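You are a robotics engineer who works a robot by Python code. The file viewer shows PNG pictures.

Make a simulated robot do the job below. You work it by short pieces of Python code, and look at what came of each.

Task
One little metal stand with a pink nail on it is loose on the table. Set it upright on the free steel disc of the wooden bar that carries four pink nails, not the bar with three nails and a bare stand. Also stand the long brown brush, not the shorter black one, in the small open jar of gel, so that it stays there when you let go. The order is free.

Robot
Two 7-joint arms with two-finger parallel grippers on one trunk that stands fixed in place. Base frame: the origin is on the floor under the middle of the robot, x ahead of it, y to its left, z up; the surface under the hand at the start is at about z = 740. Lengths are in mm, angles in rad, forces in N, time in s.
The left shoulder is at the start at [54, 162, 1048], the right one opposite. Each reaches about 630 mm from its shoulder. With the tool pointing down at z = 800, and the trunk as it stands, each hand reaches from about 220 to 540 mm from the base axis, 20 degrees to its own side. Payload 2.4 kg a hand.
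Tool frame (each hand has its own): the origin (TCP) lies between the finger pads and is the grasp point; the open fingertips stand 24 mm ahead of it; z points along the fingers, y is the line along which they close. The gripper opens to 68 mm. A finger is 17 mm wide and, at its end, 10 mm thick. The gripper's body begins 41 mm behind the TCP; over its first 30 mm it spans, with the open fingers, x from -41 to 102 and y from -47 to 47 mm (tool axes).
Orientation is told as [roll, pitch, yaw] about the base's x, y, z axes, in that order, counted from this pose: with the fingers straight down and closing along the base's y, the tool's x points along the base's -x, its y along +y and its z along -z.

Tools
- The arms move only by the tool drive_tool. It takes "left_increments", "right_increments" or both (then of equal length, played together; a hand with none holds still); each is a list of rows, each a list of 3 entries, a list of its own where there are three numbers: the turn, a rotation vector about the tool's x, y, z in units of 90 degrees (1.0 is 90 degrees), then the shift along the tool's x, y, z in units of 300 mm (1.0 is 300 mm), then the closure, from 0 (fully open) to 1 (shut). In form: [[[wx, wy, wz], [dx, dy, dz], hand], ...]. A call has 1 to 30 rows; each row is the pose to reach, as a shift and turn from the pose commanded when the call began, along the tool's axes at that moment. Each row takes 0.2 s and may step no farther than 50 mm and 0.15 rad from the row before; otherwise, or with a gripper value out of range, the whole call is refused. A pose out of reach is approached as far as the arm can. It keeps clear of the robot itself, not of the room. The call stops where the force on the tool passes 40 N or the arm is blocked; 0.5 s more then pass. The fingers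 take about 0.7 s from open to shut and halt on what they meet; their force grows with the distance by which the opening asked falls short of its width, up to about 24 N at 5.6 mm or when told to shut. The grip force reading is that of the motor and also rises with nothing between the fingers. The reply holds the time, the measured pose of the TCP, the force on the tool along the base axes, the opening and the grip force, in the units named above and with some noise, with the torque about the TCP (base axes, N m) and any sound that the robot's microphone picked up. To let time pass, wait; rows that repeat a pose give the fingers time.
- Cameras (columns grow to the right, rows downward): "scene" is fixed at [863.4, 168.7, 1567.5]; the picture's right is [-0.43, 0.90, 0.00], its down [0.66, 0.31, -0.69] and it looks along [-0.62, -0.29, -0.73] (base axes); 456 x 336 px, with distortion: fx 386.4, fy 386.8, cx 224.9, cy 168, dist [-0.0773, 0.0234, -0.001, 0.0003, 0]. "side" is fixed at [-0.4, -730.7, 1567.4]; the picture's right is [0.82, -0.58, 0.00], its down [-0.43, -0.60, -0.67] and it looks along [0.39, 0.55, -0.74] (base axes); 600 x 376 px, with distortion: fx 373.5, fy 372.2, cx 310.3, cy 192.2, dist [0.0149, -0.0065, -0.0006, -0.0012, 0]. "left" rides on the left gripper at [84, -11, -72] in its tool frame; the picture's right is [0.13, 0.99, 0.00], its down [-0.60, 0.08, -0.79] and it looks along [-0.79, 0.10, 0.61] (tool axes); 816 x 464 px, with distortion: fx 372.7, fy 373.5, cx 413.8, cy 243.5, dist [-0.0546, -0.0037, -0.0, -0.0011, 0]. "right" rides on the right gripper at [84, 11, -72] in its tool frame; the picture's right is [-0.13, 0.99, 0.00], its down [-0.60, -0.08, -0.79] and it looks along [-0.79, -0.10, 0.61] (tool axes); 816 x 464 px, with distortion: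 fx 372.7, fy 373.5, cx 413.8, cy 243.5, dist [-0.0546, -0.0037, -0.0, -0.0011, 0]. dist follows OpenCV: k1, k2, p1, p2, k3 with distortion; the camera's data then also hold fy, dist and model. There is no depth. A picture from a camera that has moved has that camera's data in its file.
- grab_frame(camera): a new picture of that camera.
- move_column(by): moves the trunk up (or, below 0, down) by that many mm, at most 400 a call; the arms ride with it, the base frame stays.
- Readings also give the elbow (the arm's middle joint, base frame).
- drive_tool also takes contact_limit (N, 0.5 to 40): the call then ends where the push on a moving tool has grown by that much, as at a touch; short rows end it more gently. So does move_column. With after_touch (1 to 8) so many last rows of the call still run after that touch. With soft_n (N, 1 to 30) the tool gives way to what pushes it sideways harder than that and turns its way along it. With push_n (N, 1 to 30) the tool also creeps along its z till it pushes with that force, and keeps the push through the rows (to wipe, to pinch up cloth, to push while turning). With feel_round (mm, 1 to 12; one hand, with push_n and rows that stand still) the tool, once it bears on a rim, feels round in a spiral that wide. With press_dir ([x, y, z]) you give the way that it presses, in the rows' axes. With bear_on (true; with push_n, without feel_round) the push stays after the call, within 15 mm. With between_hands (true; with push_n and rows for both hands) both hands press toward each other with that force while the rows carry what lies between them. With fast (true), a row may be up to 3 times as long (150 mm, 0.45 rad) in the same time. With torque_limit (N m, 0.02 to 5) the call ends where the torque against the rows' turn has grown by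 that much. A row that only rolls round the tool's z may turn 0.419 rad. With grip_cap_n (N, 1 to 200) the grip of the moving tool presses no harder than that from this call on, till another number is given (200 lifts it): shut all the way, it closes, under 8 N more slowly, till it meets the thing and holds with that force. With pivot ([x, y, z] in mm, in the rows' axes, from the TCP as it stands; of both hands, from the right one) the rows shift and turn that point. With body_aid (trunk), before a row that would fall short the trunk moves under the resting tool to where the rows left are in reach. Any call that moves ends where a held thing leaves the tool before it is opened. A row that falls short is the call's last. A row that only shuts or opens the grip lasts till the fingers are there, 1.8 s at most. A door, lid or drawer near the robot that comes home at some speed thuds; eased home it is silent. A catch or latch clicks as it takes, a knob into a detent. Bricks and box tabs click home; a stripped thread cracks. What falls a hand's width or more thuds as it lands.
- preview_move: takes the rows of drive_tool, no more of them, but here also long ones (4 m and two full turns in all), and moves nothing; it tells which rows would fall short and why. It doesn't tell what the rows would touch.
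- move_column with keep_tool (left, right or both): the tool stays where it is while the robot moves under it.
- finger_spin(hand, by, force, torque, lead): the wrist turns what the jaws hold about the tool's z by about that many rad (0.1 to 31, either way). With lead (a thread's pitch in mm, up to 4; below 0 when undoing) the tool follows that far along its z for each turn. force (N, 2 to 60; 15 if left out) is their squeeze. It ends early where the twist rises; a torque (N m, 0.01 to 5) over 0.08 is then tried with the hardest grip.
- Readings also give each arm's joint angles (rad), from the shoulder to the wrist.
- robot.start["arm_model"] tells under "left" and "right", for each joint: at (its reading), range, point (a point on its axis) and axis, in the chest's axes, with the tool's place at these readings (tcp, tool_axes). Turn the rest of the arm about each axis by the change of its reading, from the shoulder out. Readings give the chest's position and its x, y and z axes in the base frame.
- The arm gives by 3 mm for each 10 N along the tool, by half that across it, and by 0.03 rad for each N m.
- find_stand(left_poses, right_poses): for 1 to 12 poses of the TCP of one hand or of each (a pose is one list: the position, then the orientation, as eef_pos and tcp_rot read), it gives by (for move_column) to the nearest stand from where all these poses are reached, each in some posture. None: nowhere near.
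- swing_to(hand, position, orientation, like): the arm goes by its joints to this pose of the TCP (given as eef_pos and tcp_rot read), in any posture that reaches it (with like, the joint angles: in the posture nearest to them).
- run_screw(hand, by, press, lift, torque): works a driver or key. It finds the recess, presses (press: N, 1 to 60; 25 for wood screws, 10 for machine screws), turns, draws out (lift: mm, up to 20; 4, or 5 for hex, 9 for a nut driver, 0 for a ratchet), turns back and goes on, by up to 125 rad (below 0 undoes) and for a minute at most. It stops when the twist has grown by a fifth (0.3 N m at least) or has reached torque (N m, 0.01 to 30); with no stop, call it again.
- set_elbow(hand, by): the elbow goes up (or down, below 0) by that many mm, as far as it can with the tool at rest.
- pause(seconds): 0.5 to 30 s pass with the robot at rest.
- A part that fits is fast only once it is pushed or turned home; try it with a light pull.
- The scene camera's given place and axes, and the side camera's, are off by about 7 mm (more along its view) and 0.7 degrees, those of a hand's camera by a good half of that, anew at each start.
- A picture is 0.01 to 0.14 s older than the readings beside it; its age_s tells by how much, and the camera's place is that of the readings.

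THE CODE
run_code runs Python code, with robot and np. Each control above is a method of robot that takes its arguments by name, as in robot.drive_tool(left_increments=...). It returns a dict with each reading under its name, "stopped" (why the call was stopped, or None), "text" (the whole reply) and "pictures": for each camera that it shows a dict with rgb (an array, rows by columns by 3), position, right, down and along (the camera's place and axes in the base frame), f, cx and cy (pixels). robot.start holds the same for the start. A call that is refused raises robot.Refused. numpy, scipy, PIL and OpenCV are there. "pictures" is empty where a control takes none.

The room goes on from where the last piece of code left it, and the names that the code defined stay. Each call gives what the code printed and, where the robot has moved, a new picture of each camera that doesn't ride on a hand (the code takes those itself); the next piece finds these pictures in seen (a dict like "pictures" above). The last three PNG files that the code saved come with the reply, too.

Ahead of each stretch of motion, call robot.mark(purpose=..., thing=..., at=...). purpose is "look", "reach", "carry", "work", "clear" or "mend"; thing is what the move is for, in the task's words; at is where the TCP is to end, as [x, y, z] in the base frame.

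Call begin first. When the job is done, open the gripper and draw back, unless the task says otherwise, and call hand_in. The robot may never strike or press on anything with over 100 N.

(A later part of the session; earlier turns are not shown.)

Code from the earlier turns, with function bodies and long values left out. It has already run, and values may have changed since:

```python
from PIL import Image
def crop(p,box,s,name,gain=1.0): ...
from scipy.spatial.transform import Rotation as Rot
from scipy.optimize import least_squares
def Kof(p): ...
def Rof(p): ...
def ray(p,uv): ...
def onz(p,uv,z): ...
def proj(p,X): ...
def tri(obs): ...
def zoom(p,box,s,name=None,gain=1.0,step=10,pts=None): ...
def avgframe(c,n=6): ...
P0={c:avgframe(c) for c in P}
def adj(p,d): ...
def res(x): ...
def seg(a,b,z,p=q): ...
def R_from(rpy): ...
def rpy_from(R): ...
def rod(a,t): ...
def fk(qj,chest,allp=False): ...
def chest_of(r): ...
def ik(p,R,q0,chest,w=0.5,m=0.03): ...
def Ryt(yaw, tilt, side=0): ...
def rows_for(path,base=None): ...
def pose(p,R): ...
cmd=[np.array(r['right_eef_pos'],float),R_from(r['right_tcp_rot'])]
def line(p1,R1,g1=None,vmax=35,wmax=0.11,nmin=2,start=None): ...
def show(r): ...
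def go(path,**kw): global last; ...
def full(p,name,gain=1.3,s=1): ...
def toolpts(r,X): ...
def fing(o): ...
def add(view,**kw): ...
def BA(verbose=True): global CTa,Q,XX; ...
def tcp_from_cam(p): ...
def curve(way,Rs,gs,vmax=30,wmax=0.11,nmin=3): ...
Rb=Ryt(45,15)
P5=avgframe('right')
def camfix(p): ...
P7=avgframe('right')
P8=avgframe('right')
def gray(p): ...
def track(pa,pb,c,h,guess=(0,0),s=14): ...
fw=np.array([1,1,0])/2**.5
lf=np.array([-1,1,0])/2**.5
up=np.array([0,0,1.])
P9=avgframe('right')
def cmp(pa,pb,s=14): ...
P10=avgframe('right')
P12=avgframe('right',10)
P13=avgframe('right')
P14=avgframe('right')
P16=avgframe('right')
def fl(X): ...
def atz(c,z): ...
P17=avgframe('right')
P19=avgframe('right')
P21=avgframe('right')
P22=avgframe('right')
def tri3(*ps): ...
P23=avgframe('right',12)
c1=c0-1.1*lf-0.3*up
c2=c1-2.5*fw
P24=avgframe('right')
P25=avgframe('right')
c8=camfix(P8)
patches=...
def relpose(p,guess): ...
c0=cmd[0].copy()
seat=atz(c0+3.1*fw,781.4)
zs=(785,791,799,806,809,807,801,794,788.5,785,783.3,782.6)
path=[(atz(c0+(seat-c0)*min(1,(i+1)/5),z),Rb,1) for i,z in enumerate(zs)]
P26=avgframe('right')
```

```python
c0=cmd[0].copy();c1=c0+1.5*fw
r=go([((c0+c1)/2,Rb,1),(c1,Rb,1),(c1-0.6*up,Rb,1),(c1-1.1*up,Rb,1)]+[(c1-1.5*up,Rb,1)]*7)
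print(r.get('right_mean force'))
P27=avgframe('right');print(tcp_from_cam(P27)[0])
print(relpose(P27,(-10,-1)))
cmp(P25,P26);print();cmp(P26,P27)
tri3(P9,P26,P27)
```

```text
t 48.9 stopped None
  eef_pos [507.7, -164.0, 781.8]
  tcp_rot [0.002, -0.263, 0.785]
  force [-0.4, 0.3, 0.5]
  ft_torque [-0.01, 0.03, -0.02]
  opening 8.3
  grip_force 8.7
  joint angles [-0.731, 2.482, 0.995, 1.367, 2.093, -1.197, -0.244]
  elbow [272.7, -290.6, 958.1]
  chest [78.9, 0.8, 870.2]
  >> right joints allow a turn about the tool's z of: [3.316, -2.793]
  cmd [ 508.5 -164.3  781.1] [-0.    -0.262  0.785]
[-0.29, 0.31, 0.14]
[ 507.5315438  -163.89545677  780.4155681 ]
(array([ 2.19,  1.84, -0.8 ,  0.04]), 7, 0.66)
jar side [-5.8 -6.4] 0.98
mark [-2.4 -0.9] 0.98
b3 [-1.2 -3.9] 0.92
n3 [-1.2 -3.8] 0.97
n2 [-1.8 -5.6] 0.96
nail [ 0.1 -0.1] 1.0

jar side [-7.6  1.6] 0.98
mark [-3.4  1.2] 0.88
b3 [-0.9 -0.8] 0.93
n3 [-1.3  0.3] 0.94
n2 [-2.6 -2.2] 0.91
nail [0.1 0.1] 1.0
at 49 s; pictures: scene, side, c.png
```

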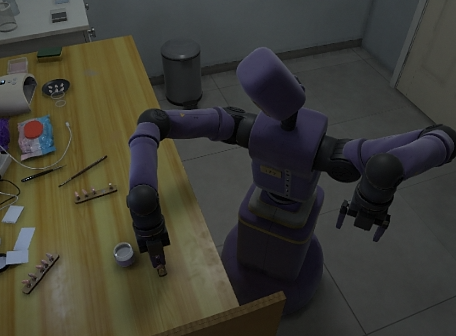

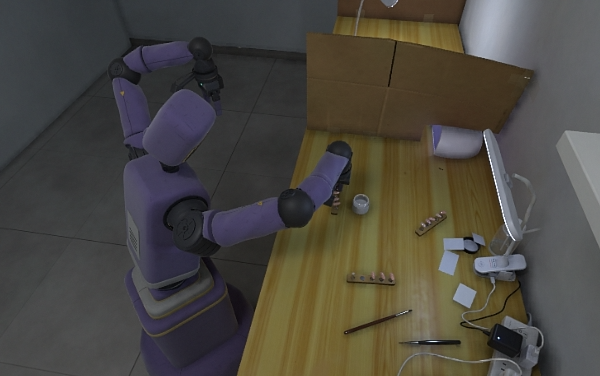

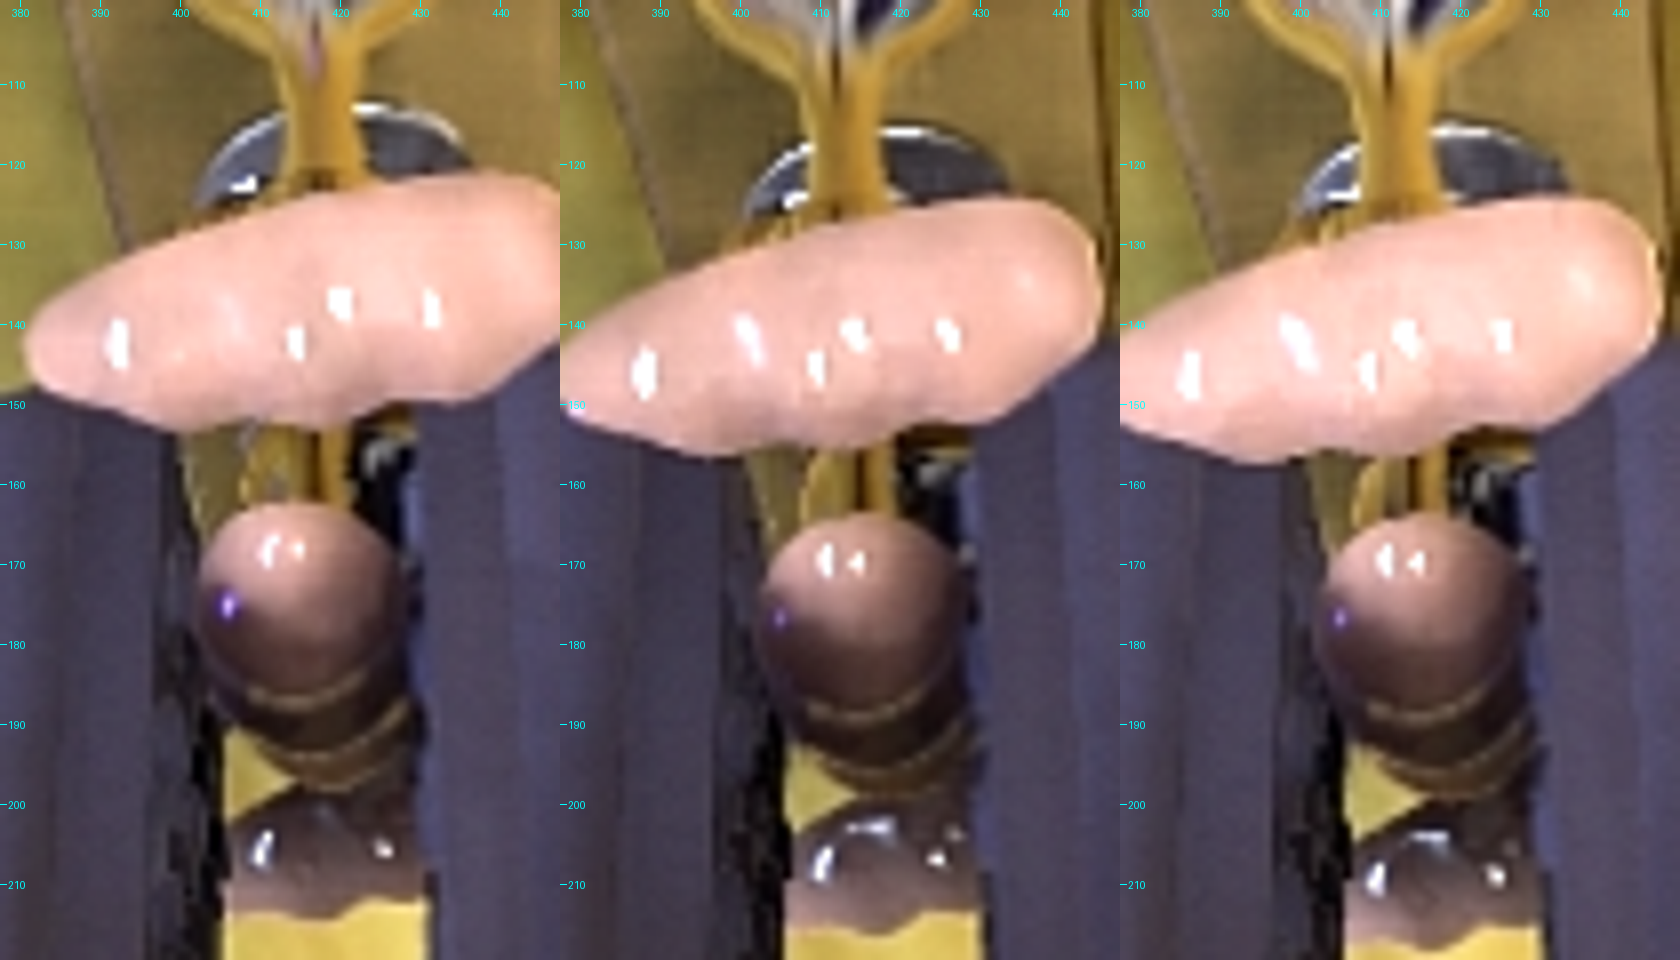

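```python
c1=cmd[0].copy();c2=c1-2.2*fw
robot.mark(purpose='mend',thing='pink nail on its metal stand, light pull to check that it holds',at=[float(v) for v in c2])
L27=avgframe('left',12)
r=go([(c1+(c2-c1)*t,Rb,1) for t in (.15,.35,.55,.75,.9,1)])
P28=avgframe('right');print(tcp_from_cam(P28)[0])
L28=avgframe('left',12)
print(relpose(P28,(-10,1)))
cmp(P27,P28)
tri3(P26,P27,P28)
im=Image.new('RGB',(1200,600));im.paste(zoom(L27,(0,178,30,208),20,None,1.6),(0,0));im.paste(zoom(L28,(0,178,30,208),20,None,1.6),(600,0));im.save('b.png')
```

```text
t 50.3 stopped None
  eef_pos [506.9, -165.3, 781.5]
  tcp_rot [0.002, -0.265, 0.783]
  force [0.7, 0.3, 0.7]
  ft_torque [-0.01, 0.0, 0.01]
  opening 8.3
  grip_force 8.9
  joint angles [-0.724, 2.471, 0.993, 1.377, 2.091, -1.197, -0.244]
  elbow [270.5, -294.7, 957.2]
  chest [78.9, 0.8, 870.2]
  >> right joints allow a turn about the tool's z of: [3.316, -2.793]
  cmd [ 507.  -165.8  781.1] [-0.    -0.262  0.785]
[ 505.98554397 -168.53928968  780.07308994]
(array([ 1.21,  2.38, -0.27,  0.04]), 7, 0.49)
jar side [8.2 3.6] 0.99
mark [3.4 0.2] 0.97
b3 [-1.2  1.3] 0.94
n3 [-1.2  0.8] 0.96
n2 [-0.8  1.9] 0.97
nail [-0.1  0.1] 0.99
at 50 s; pictures: scene, side, c.png, b.png
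```

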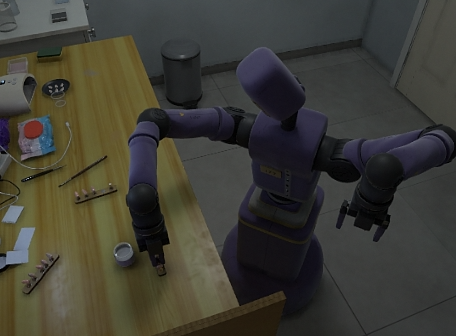

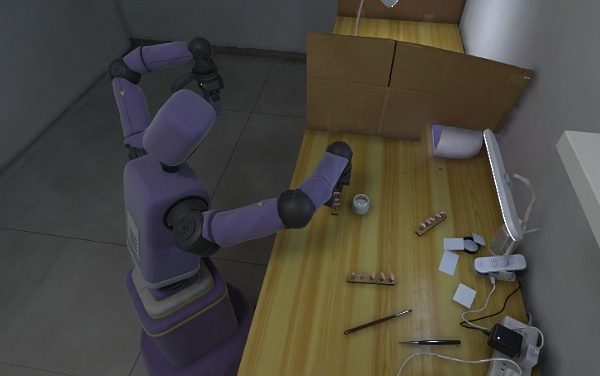

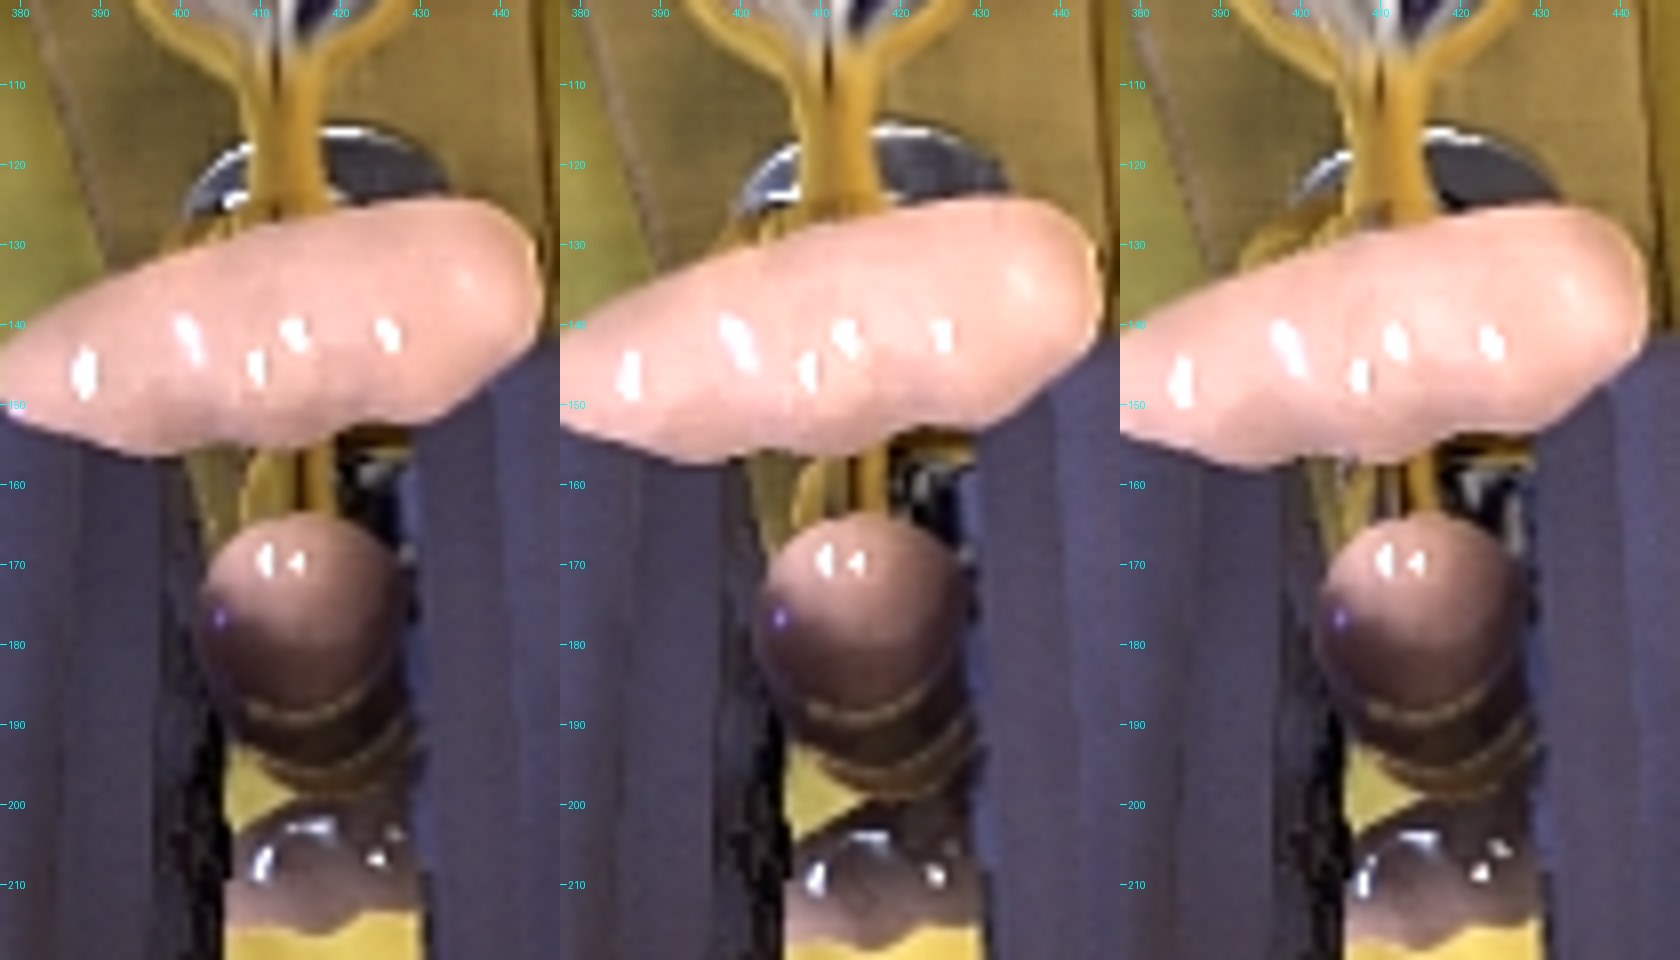

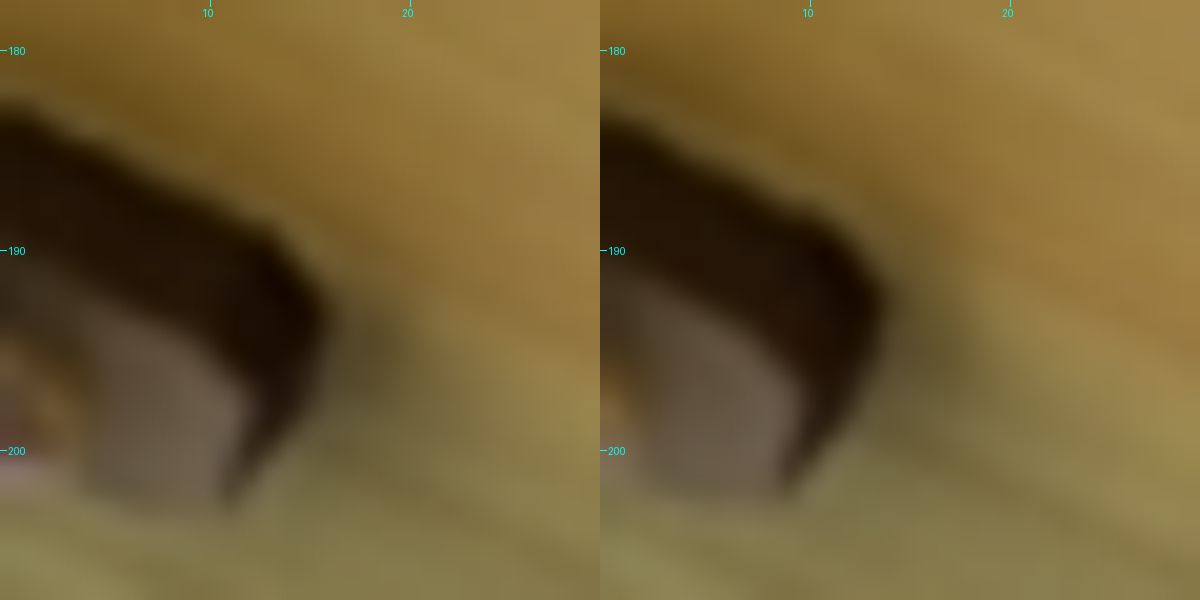

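```python
robot.mark(purpose='clear',thing='metal stand with a pink nail',at=[float(v) for v in cmd[0]+[0,0,60]])
r=go([(cmd[0],Rb,1-14/68)])
P29=avgframe('right');print(tcp_from_cam(P29)[0])
print(relpose(P29,(-10,1)))
cmp(P28,P29)
tri3(P8,P28,P29)
```

```text
t 50.9 stopped None
  eef_pos [505.4, -167.2, 782.1]
  tcp_rot [0.004, -0.265, 0.783]
  force [0.6, 0.3, 0.3]
  ft_torque [-0.01, -0.01, 0.04]
  opening 14.1
  grip_force 0.1
  joint angles [-0.724, 2.47, 0.991, 1.382, 2.091, -1.196, -0.243]
  elbow [270.5, -294.7, 957.2]
  chest [78.9, 0.8, 870.2]
  >> right joints allow a turn about the tool's z of: [3.316, -2.793]
  cmd [ 507.  -165.8  781.1] [-0.    -0.262  0.785]
[ 504.80402997 -167.15937487  780.21289499]
(array([ 1.12,  2.83, -1.28,  0.04]), 7, 2.69)
jar side [-0.9  3.6] 0.98
mark [-0.3  1.2] 0.94
b3 [-1.4  3.6] 0.83
n3 [-1.7  3.4] 0.93
n2 [-1.9  4.8] 0.97
nail [0.1 2.6] 0.88
at 51 s; pictures: scene, side, c.png
```

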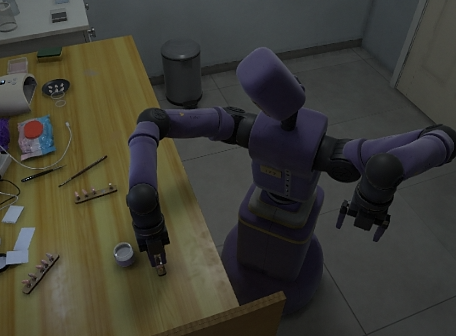

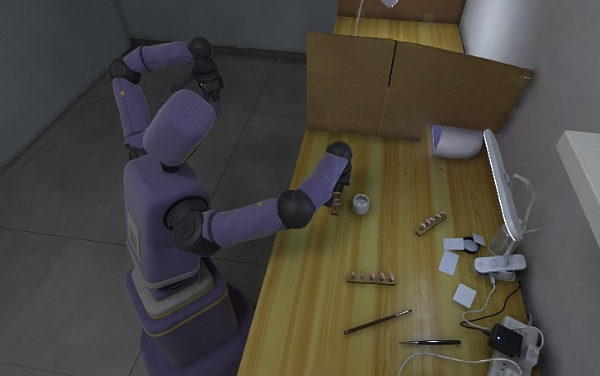

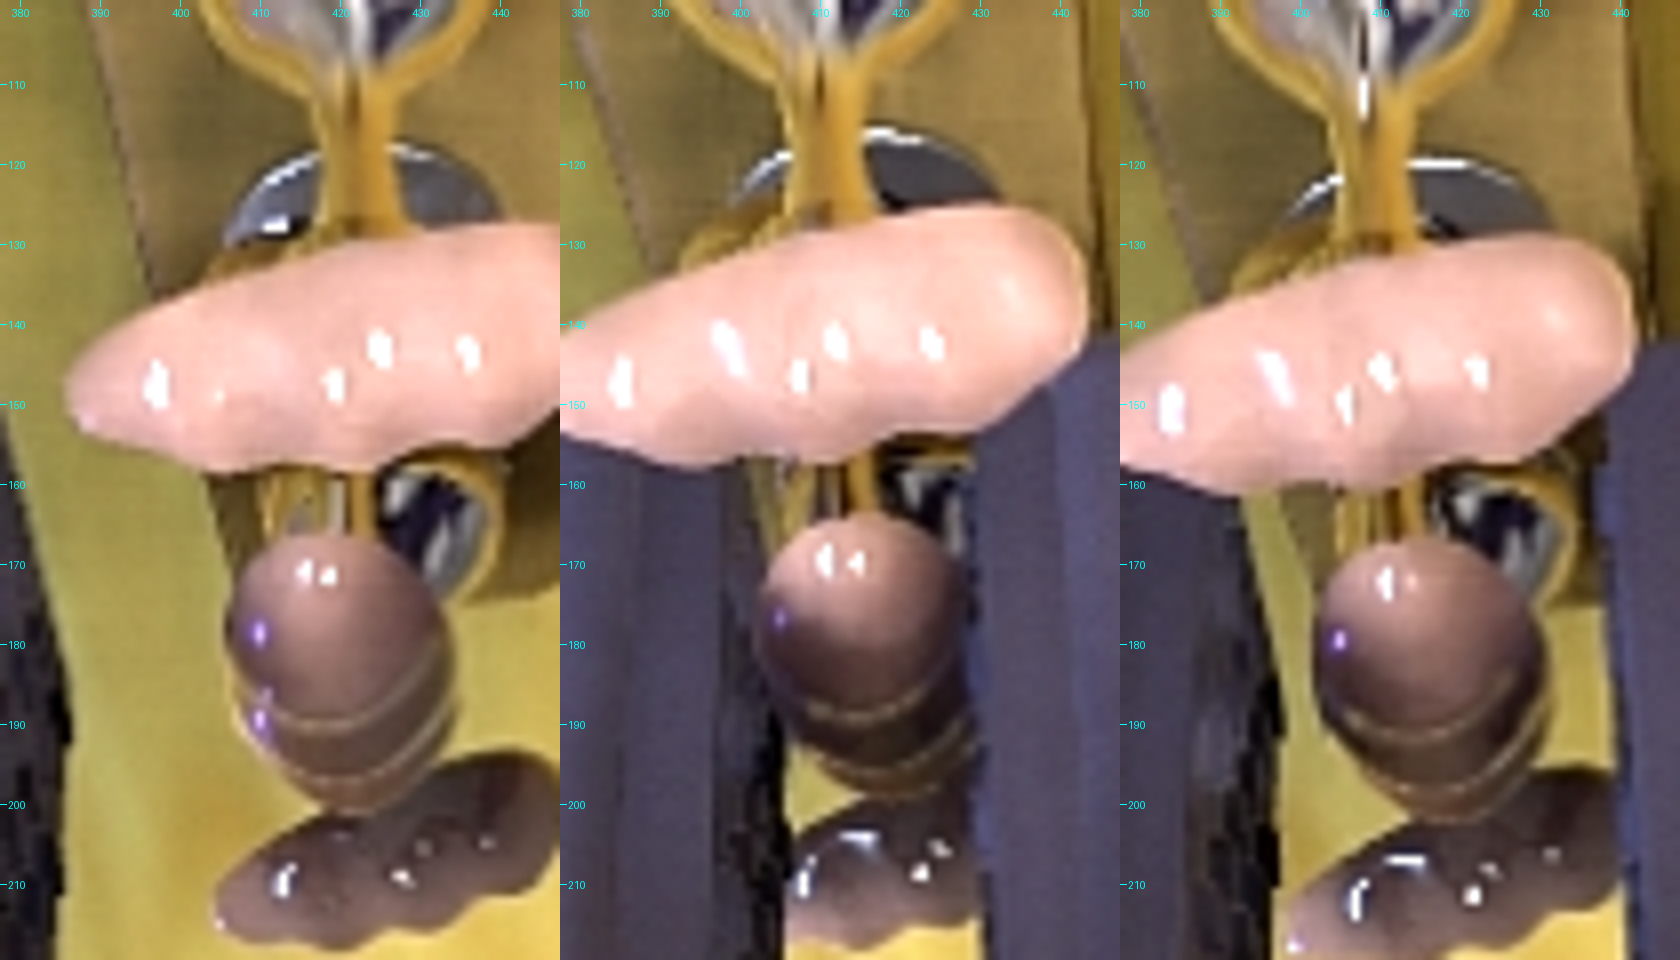

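```python
c0=cmd[0].copy()
r=go([(c0+0.5*up,Rb,1-19/68),(c0+2.5*up,Rb,1-22/68),(c0+7*up,Rb,1-24/68),(c0+14*up,Rb,1-26/68),(c0+22*up,Rb,1-28/68),(c0+28*up,Rb,1-28/68)])
P30=avgframe('right');print(tcp_from_cam(P30)[0])
im=Image.new('RGB',(1400,1120));im.paste(zoom(P16,(365,20,465,180),7,None,2.0),(0,0));im.paste(zoom(P30,(365,0,465,160),7,None,2.0),(700,0));im.save('c.png')
```

```text
t 52.9 stopped None
  eef_pos [506.0, -165.8, 809.1]
  tcp_rot [0.004, -0.264, 0.785]
  force [-0.2, 0.1, 0.7]
  ft_torque [-0.02, 0.0, -0.01]
  opening 29.2
  grip_force 0.0
  joint angles [-0.681, 2.491, 1.016, 1.325, 2.128, -1.274, -0.265]
  elbow [267.8, -288.8, 966.2]
  chest [78.9, 0.8, 870.2]
  >> right joints allow a turn about the tool's z of: [3.316, -2.793]
  cmd [ 507.  -165.8  809.1] [-0.    -0.262  0.785]
[ 506.06323668 -165.90147308  807.72319983]
at 53 s; pictures: scene, side, c.png
```

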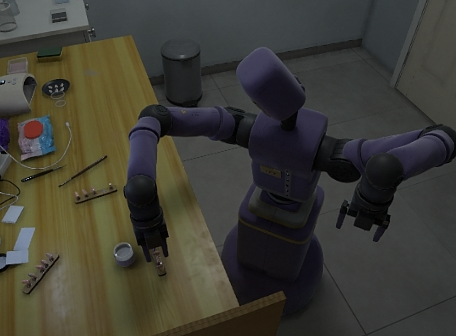

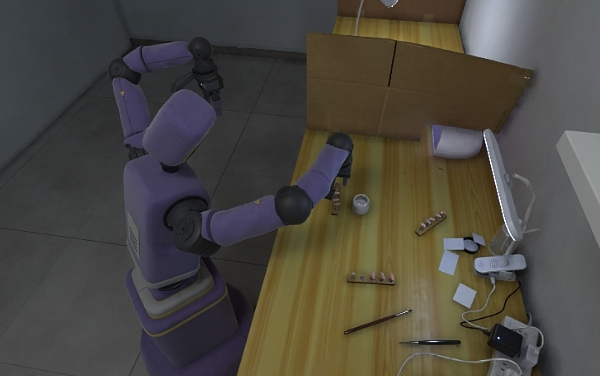

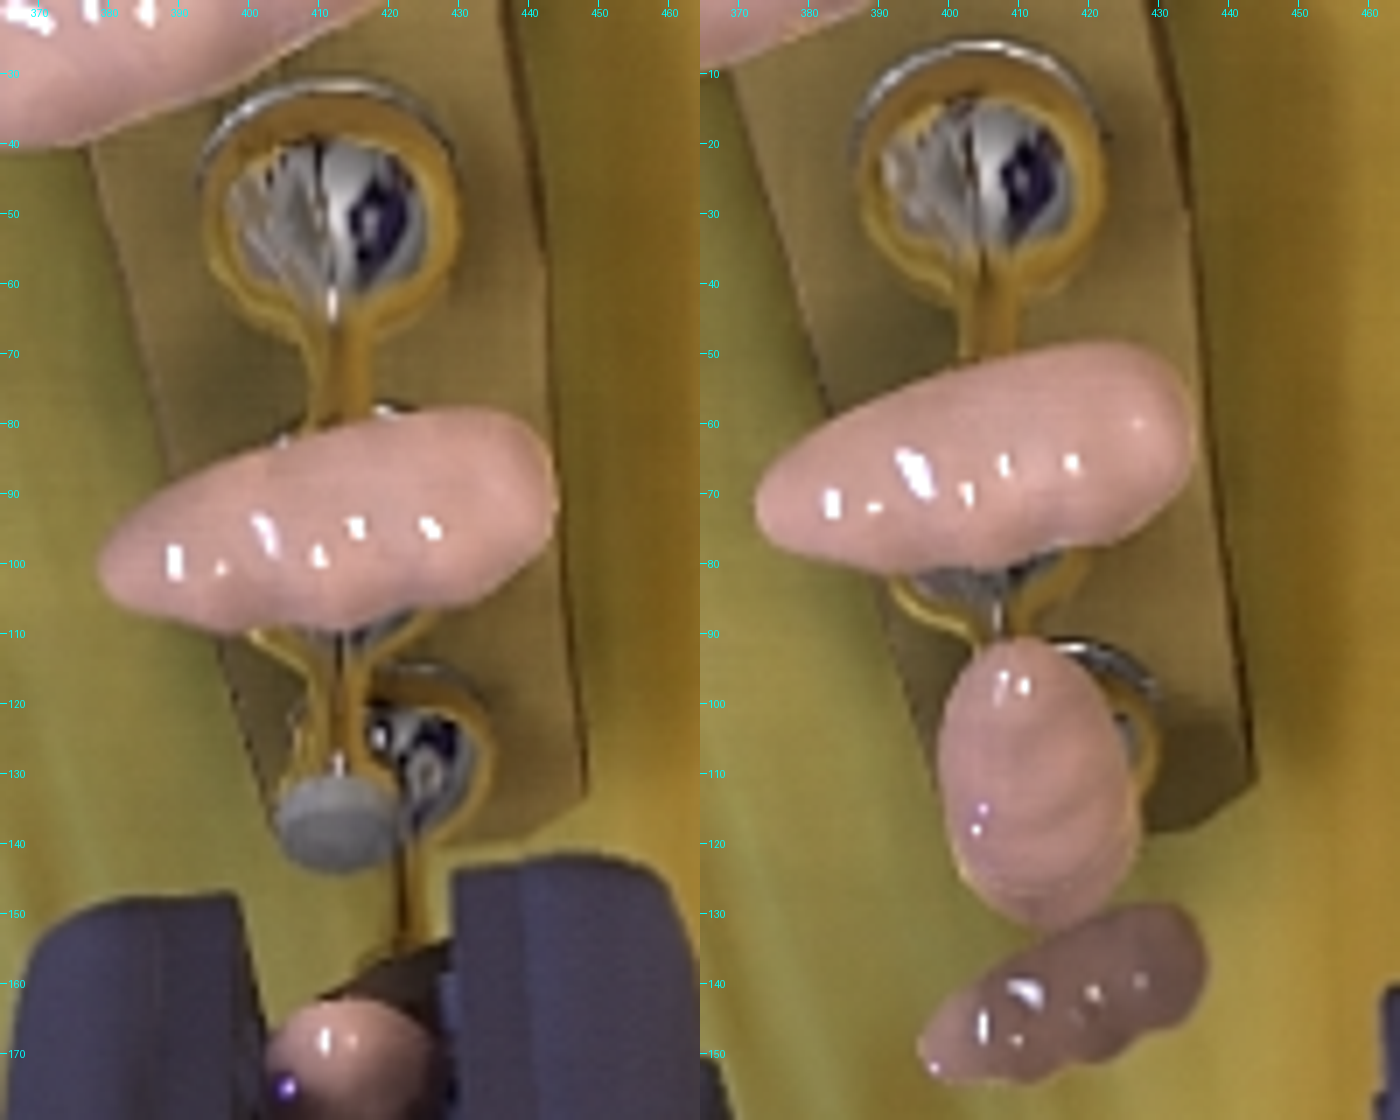

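```python
P30=avgframe('right',12)
c30=camfix(P30);a16=tcp_from_cam(P30)[0]
def circ(c,r,n=60): t=np.linspace(0,2*np.pi,n,endpoint=False);return np.array(c)+r*np.c_[np.cos(t),np.sin(t),0*t]
b3=onz(c30,(404.9,26.2),746);
d3=onz(c30,(404.3,4.6),744.5);d5=onz(c30,(416.3,91.3),744.5);print(fl(b3),fl(d3),fl(d5))
u=(d5-d3)/np.linalg.norm(d5-d3);v=np.array([-u[1],u[0],0])
d4=b3+u*0.495*np.linalg.norm(d5-d3)
im=Image.new('RGB',(1680,1150))
for i,(a_,l_) in enumerate(((0,0),(1.5,-2.0),(2.7,-2.3))):
    pp=np.vstack([circ(b3+[0,0,.8],5.6,30),circ(d4+a_*u+l_*v+[0,0,.8],5.6,30)])
    im.paste(zoom(P30,(380,0,436,115),10,None,2.0,pts=proj(c30,pp)),(560*i,0))
im.save('a.png')
S={c:avgframe(c,12) for c in ('scene','side')}
im=Image.new('RGB',(1800,900));im.paste(zoom(P0['scene'],(135,228,175,288),15,None,1.8),(0,0));im.paste(zoom(S['scene'],(135,228,175,288),15,None,1.8),(600,0));im.paste(zoom(S['side'],(318,165,358,225),15,None,1.8),(1200,0));im.save('b.png')
```

```text
[-15.4   0.7 746. ] [-21.7   1.5 744.5] [ 14.6   1.1 744.5]
at 53 s; pictures: a.png, b.png
```

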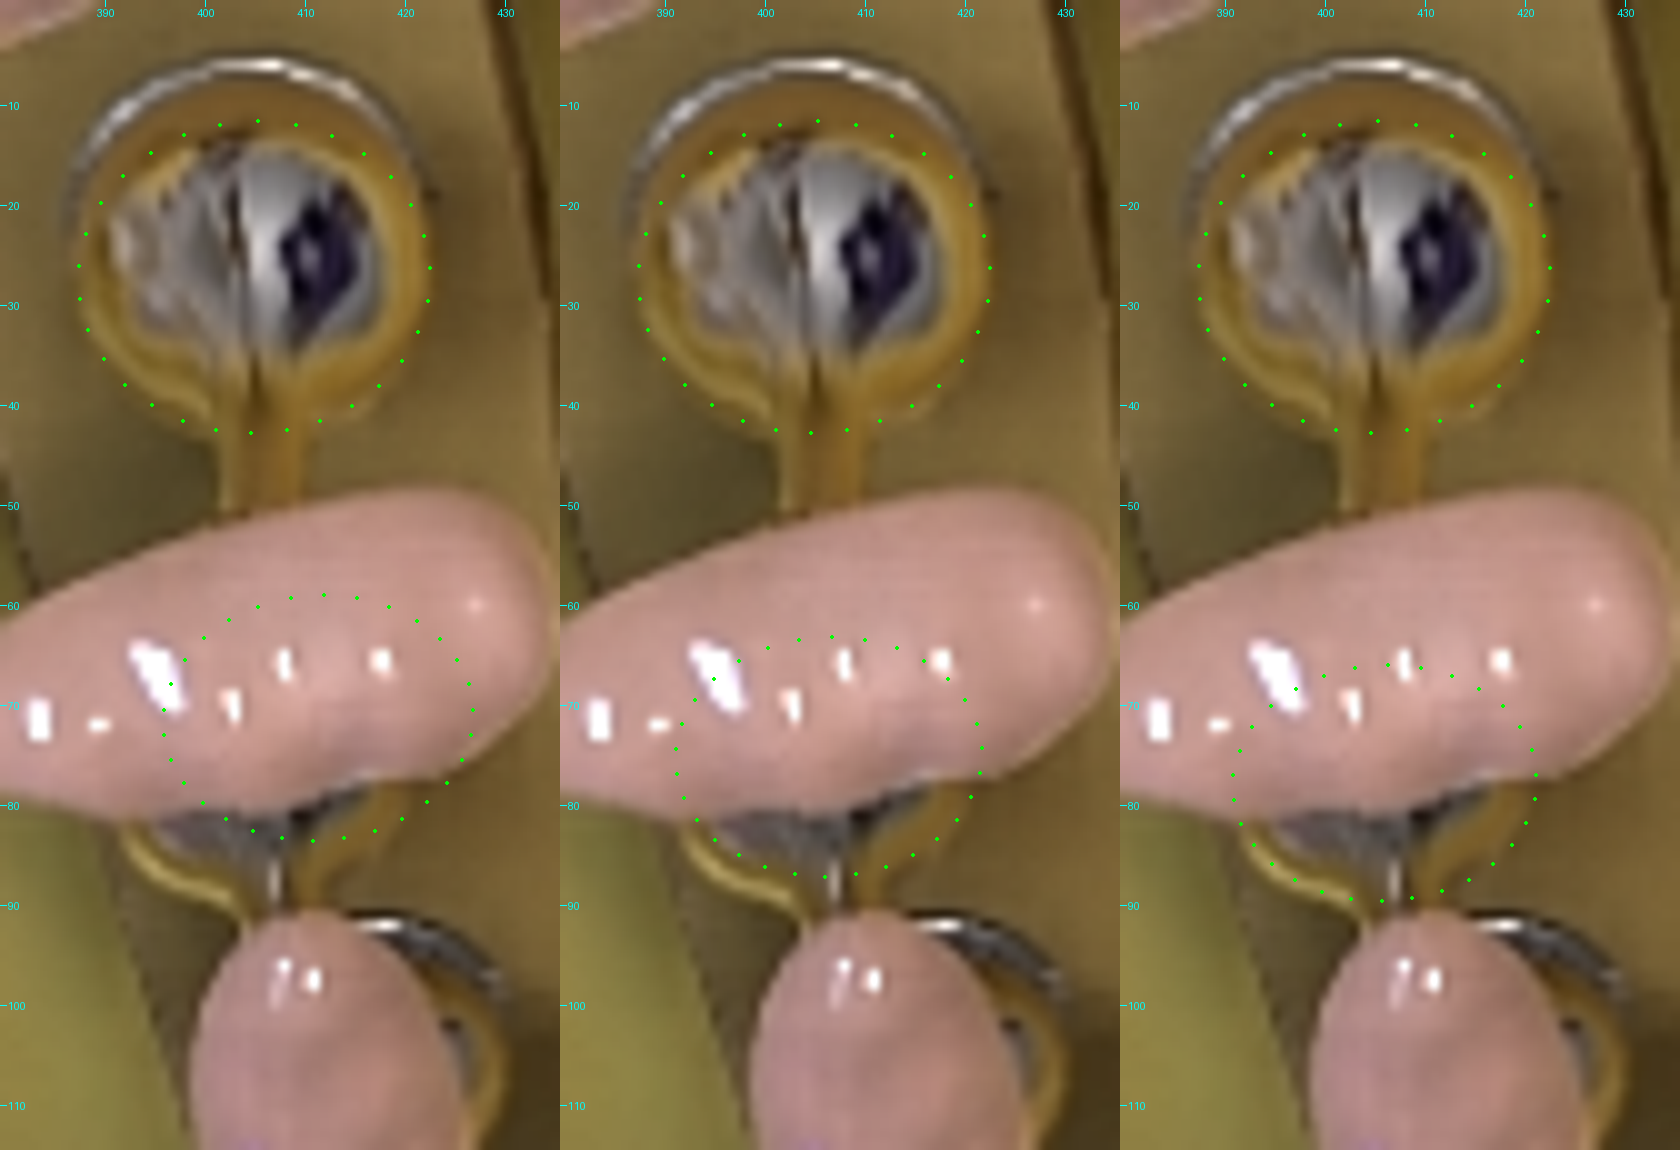

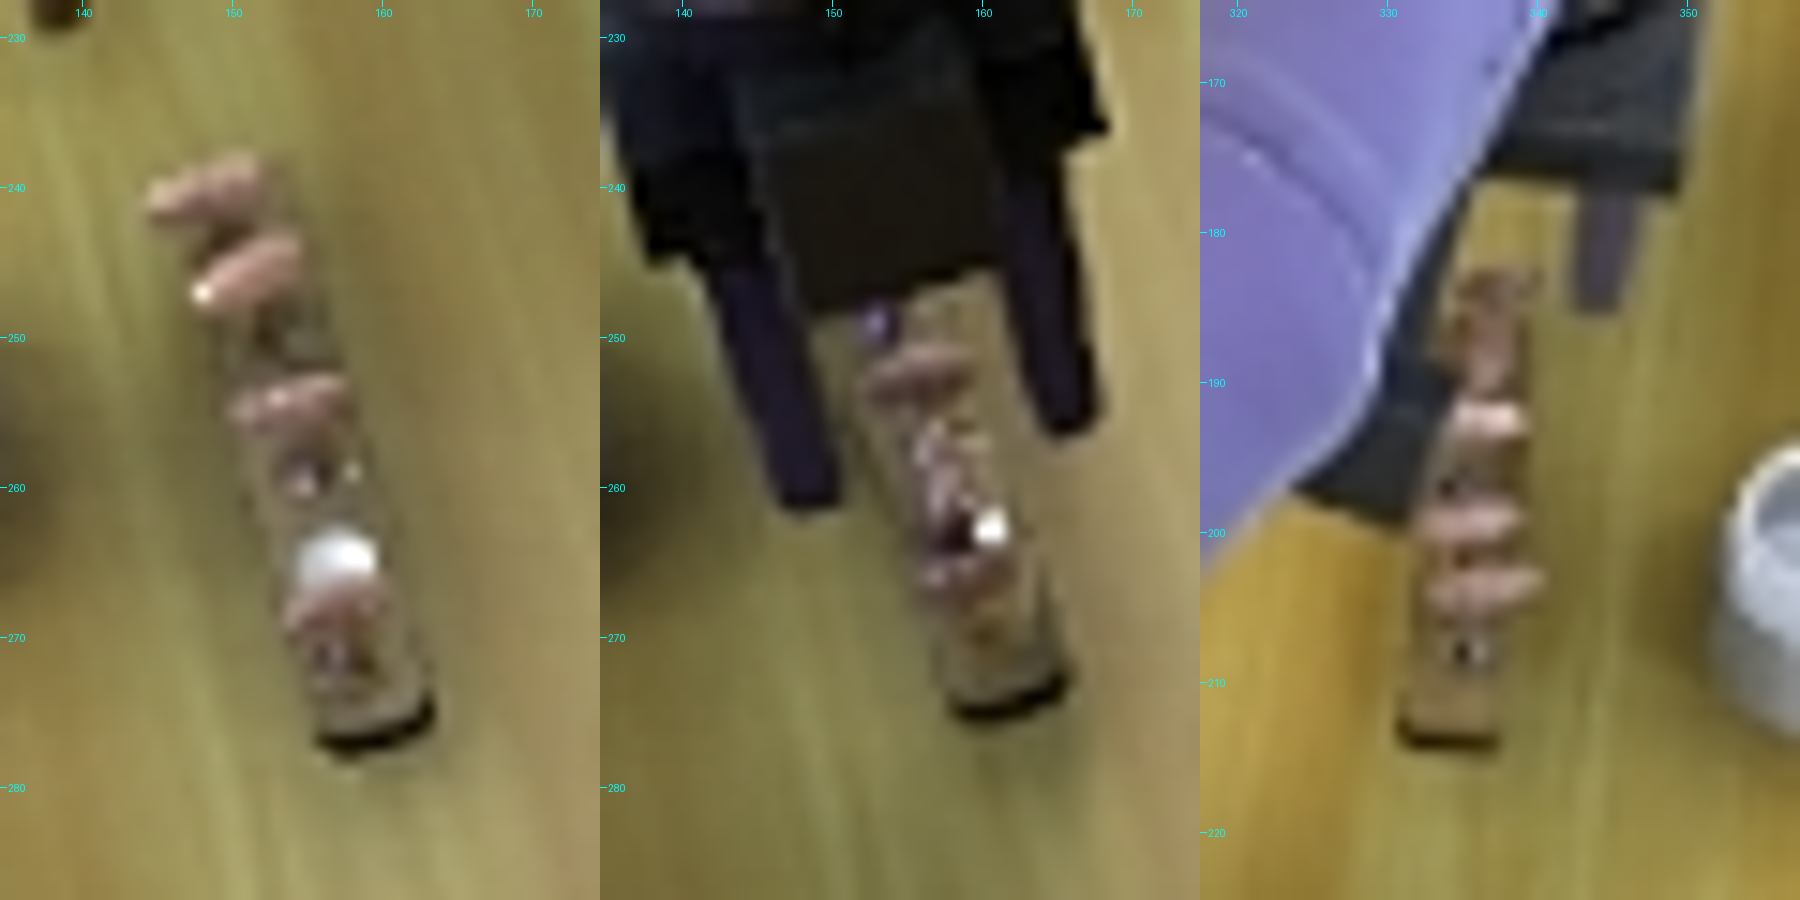

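```python
im=Image.new('RGB',(1800,1080))
im.paste(zoom(P5,(388,80,438,170),12,None,2.2),(0,0));im.paste(zoom(P16,(396,100,446,190),12,None,2.2),(600,0));im.paste(zoom(P30,(392,79,442,169),12,None,2.2),(1200,0));im.save('a.png')
im=Image.new('RGB',(1400,800))
im.paste(zoom(P8,(390,150,460,230),10,None,2.6),(0,0));im.paste(zoom(P29,(385,150,455,230),10,None,2.6),(700,0));im.save('b.png')
```

```text
at 53 s; pictures: a.png, b.png
```

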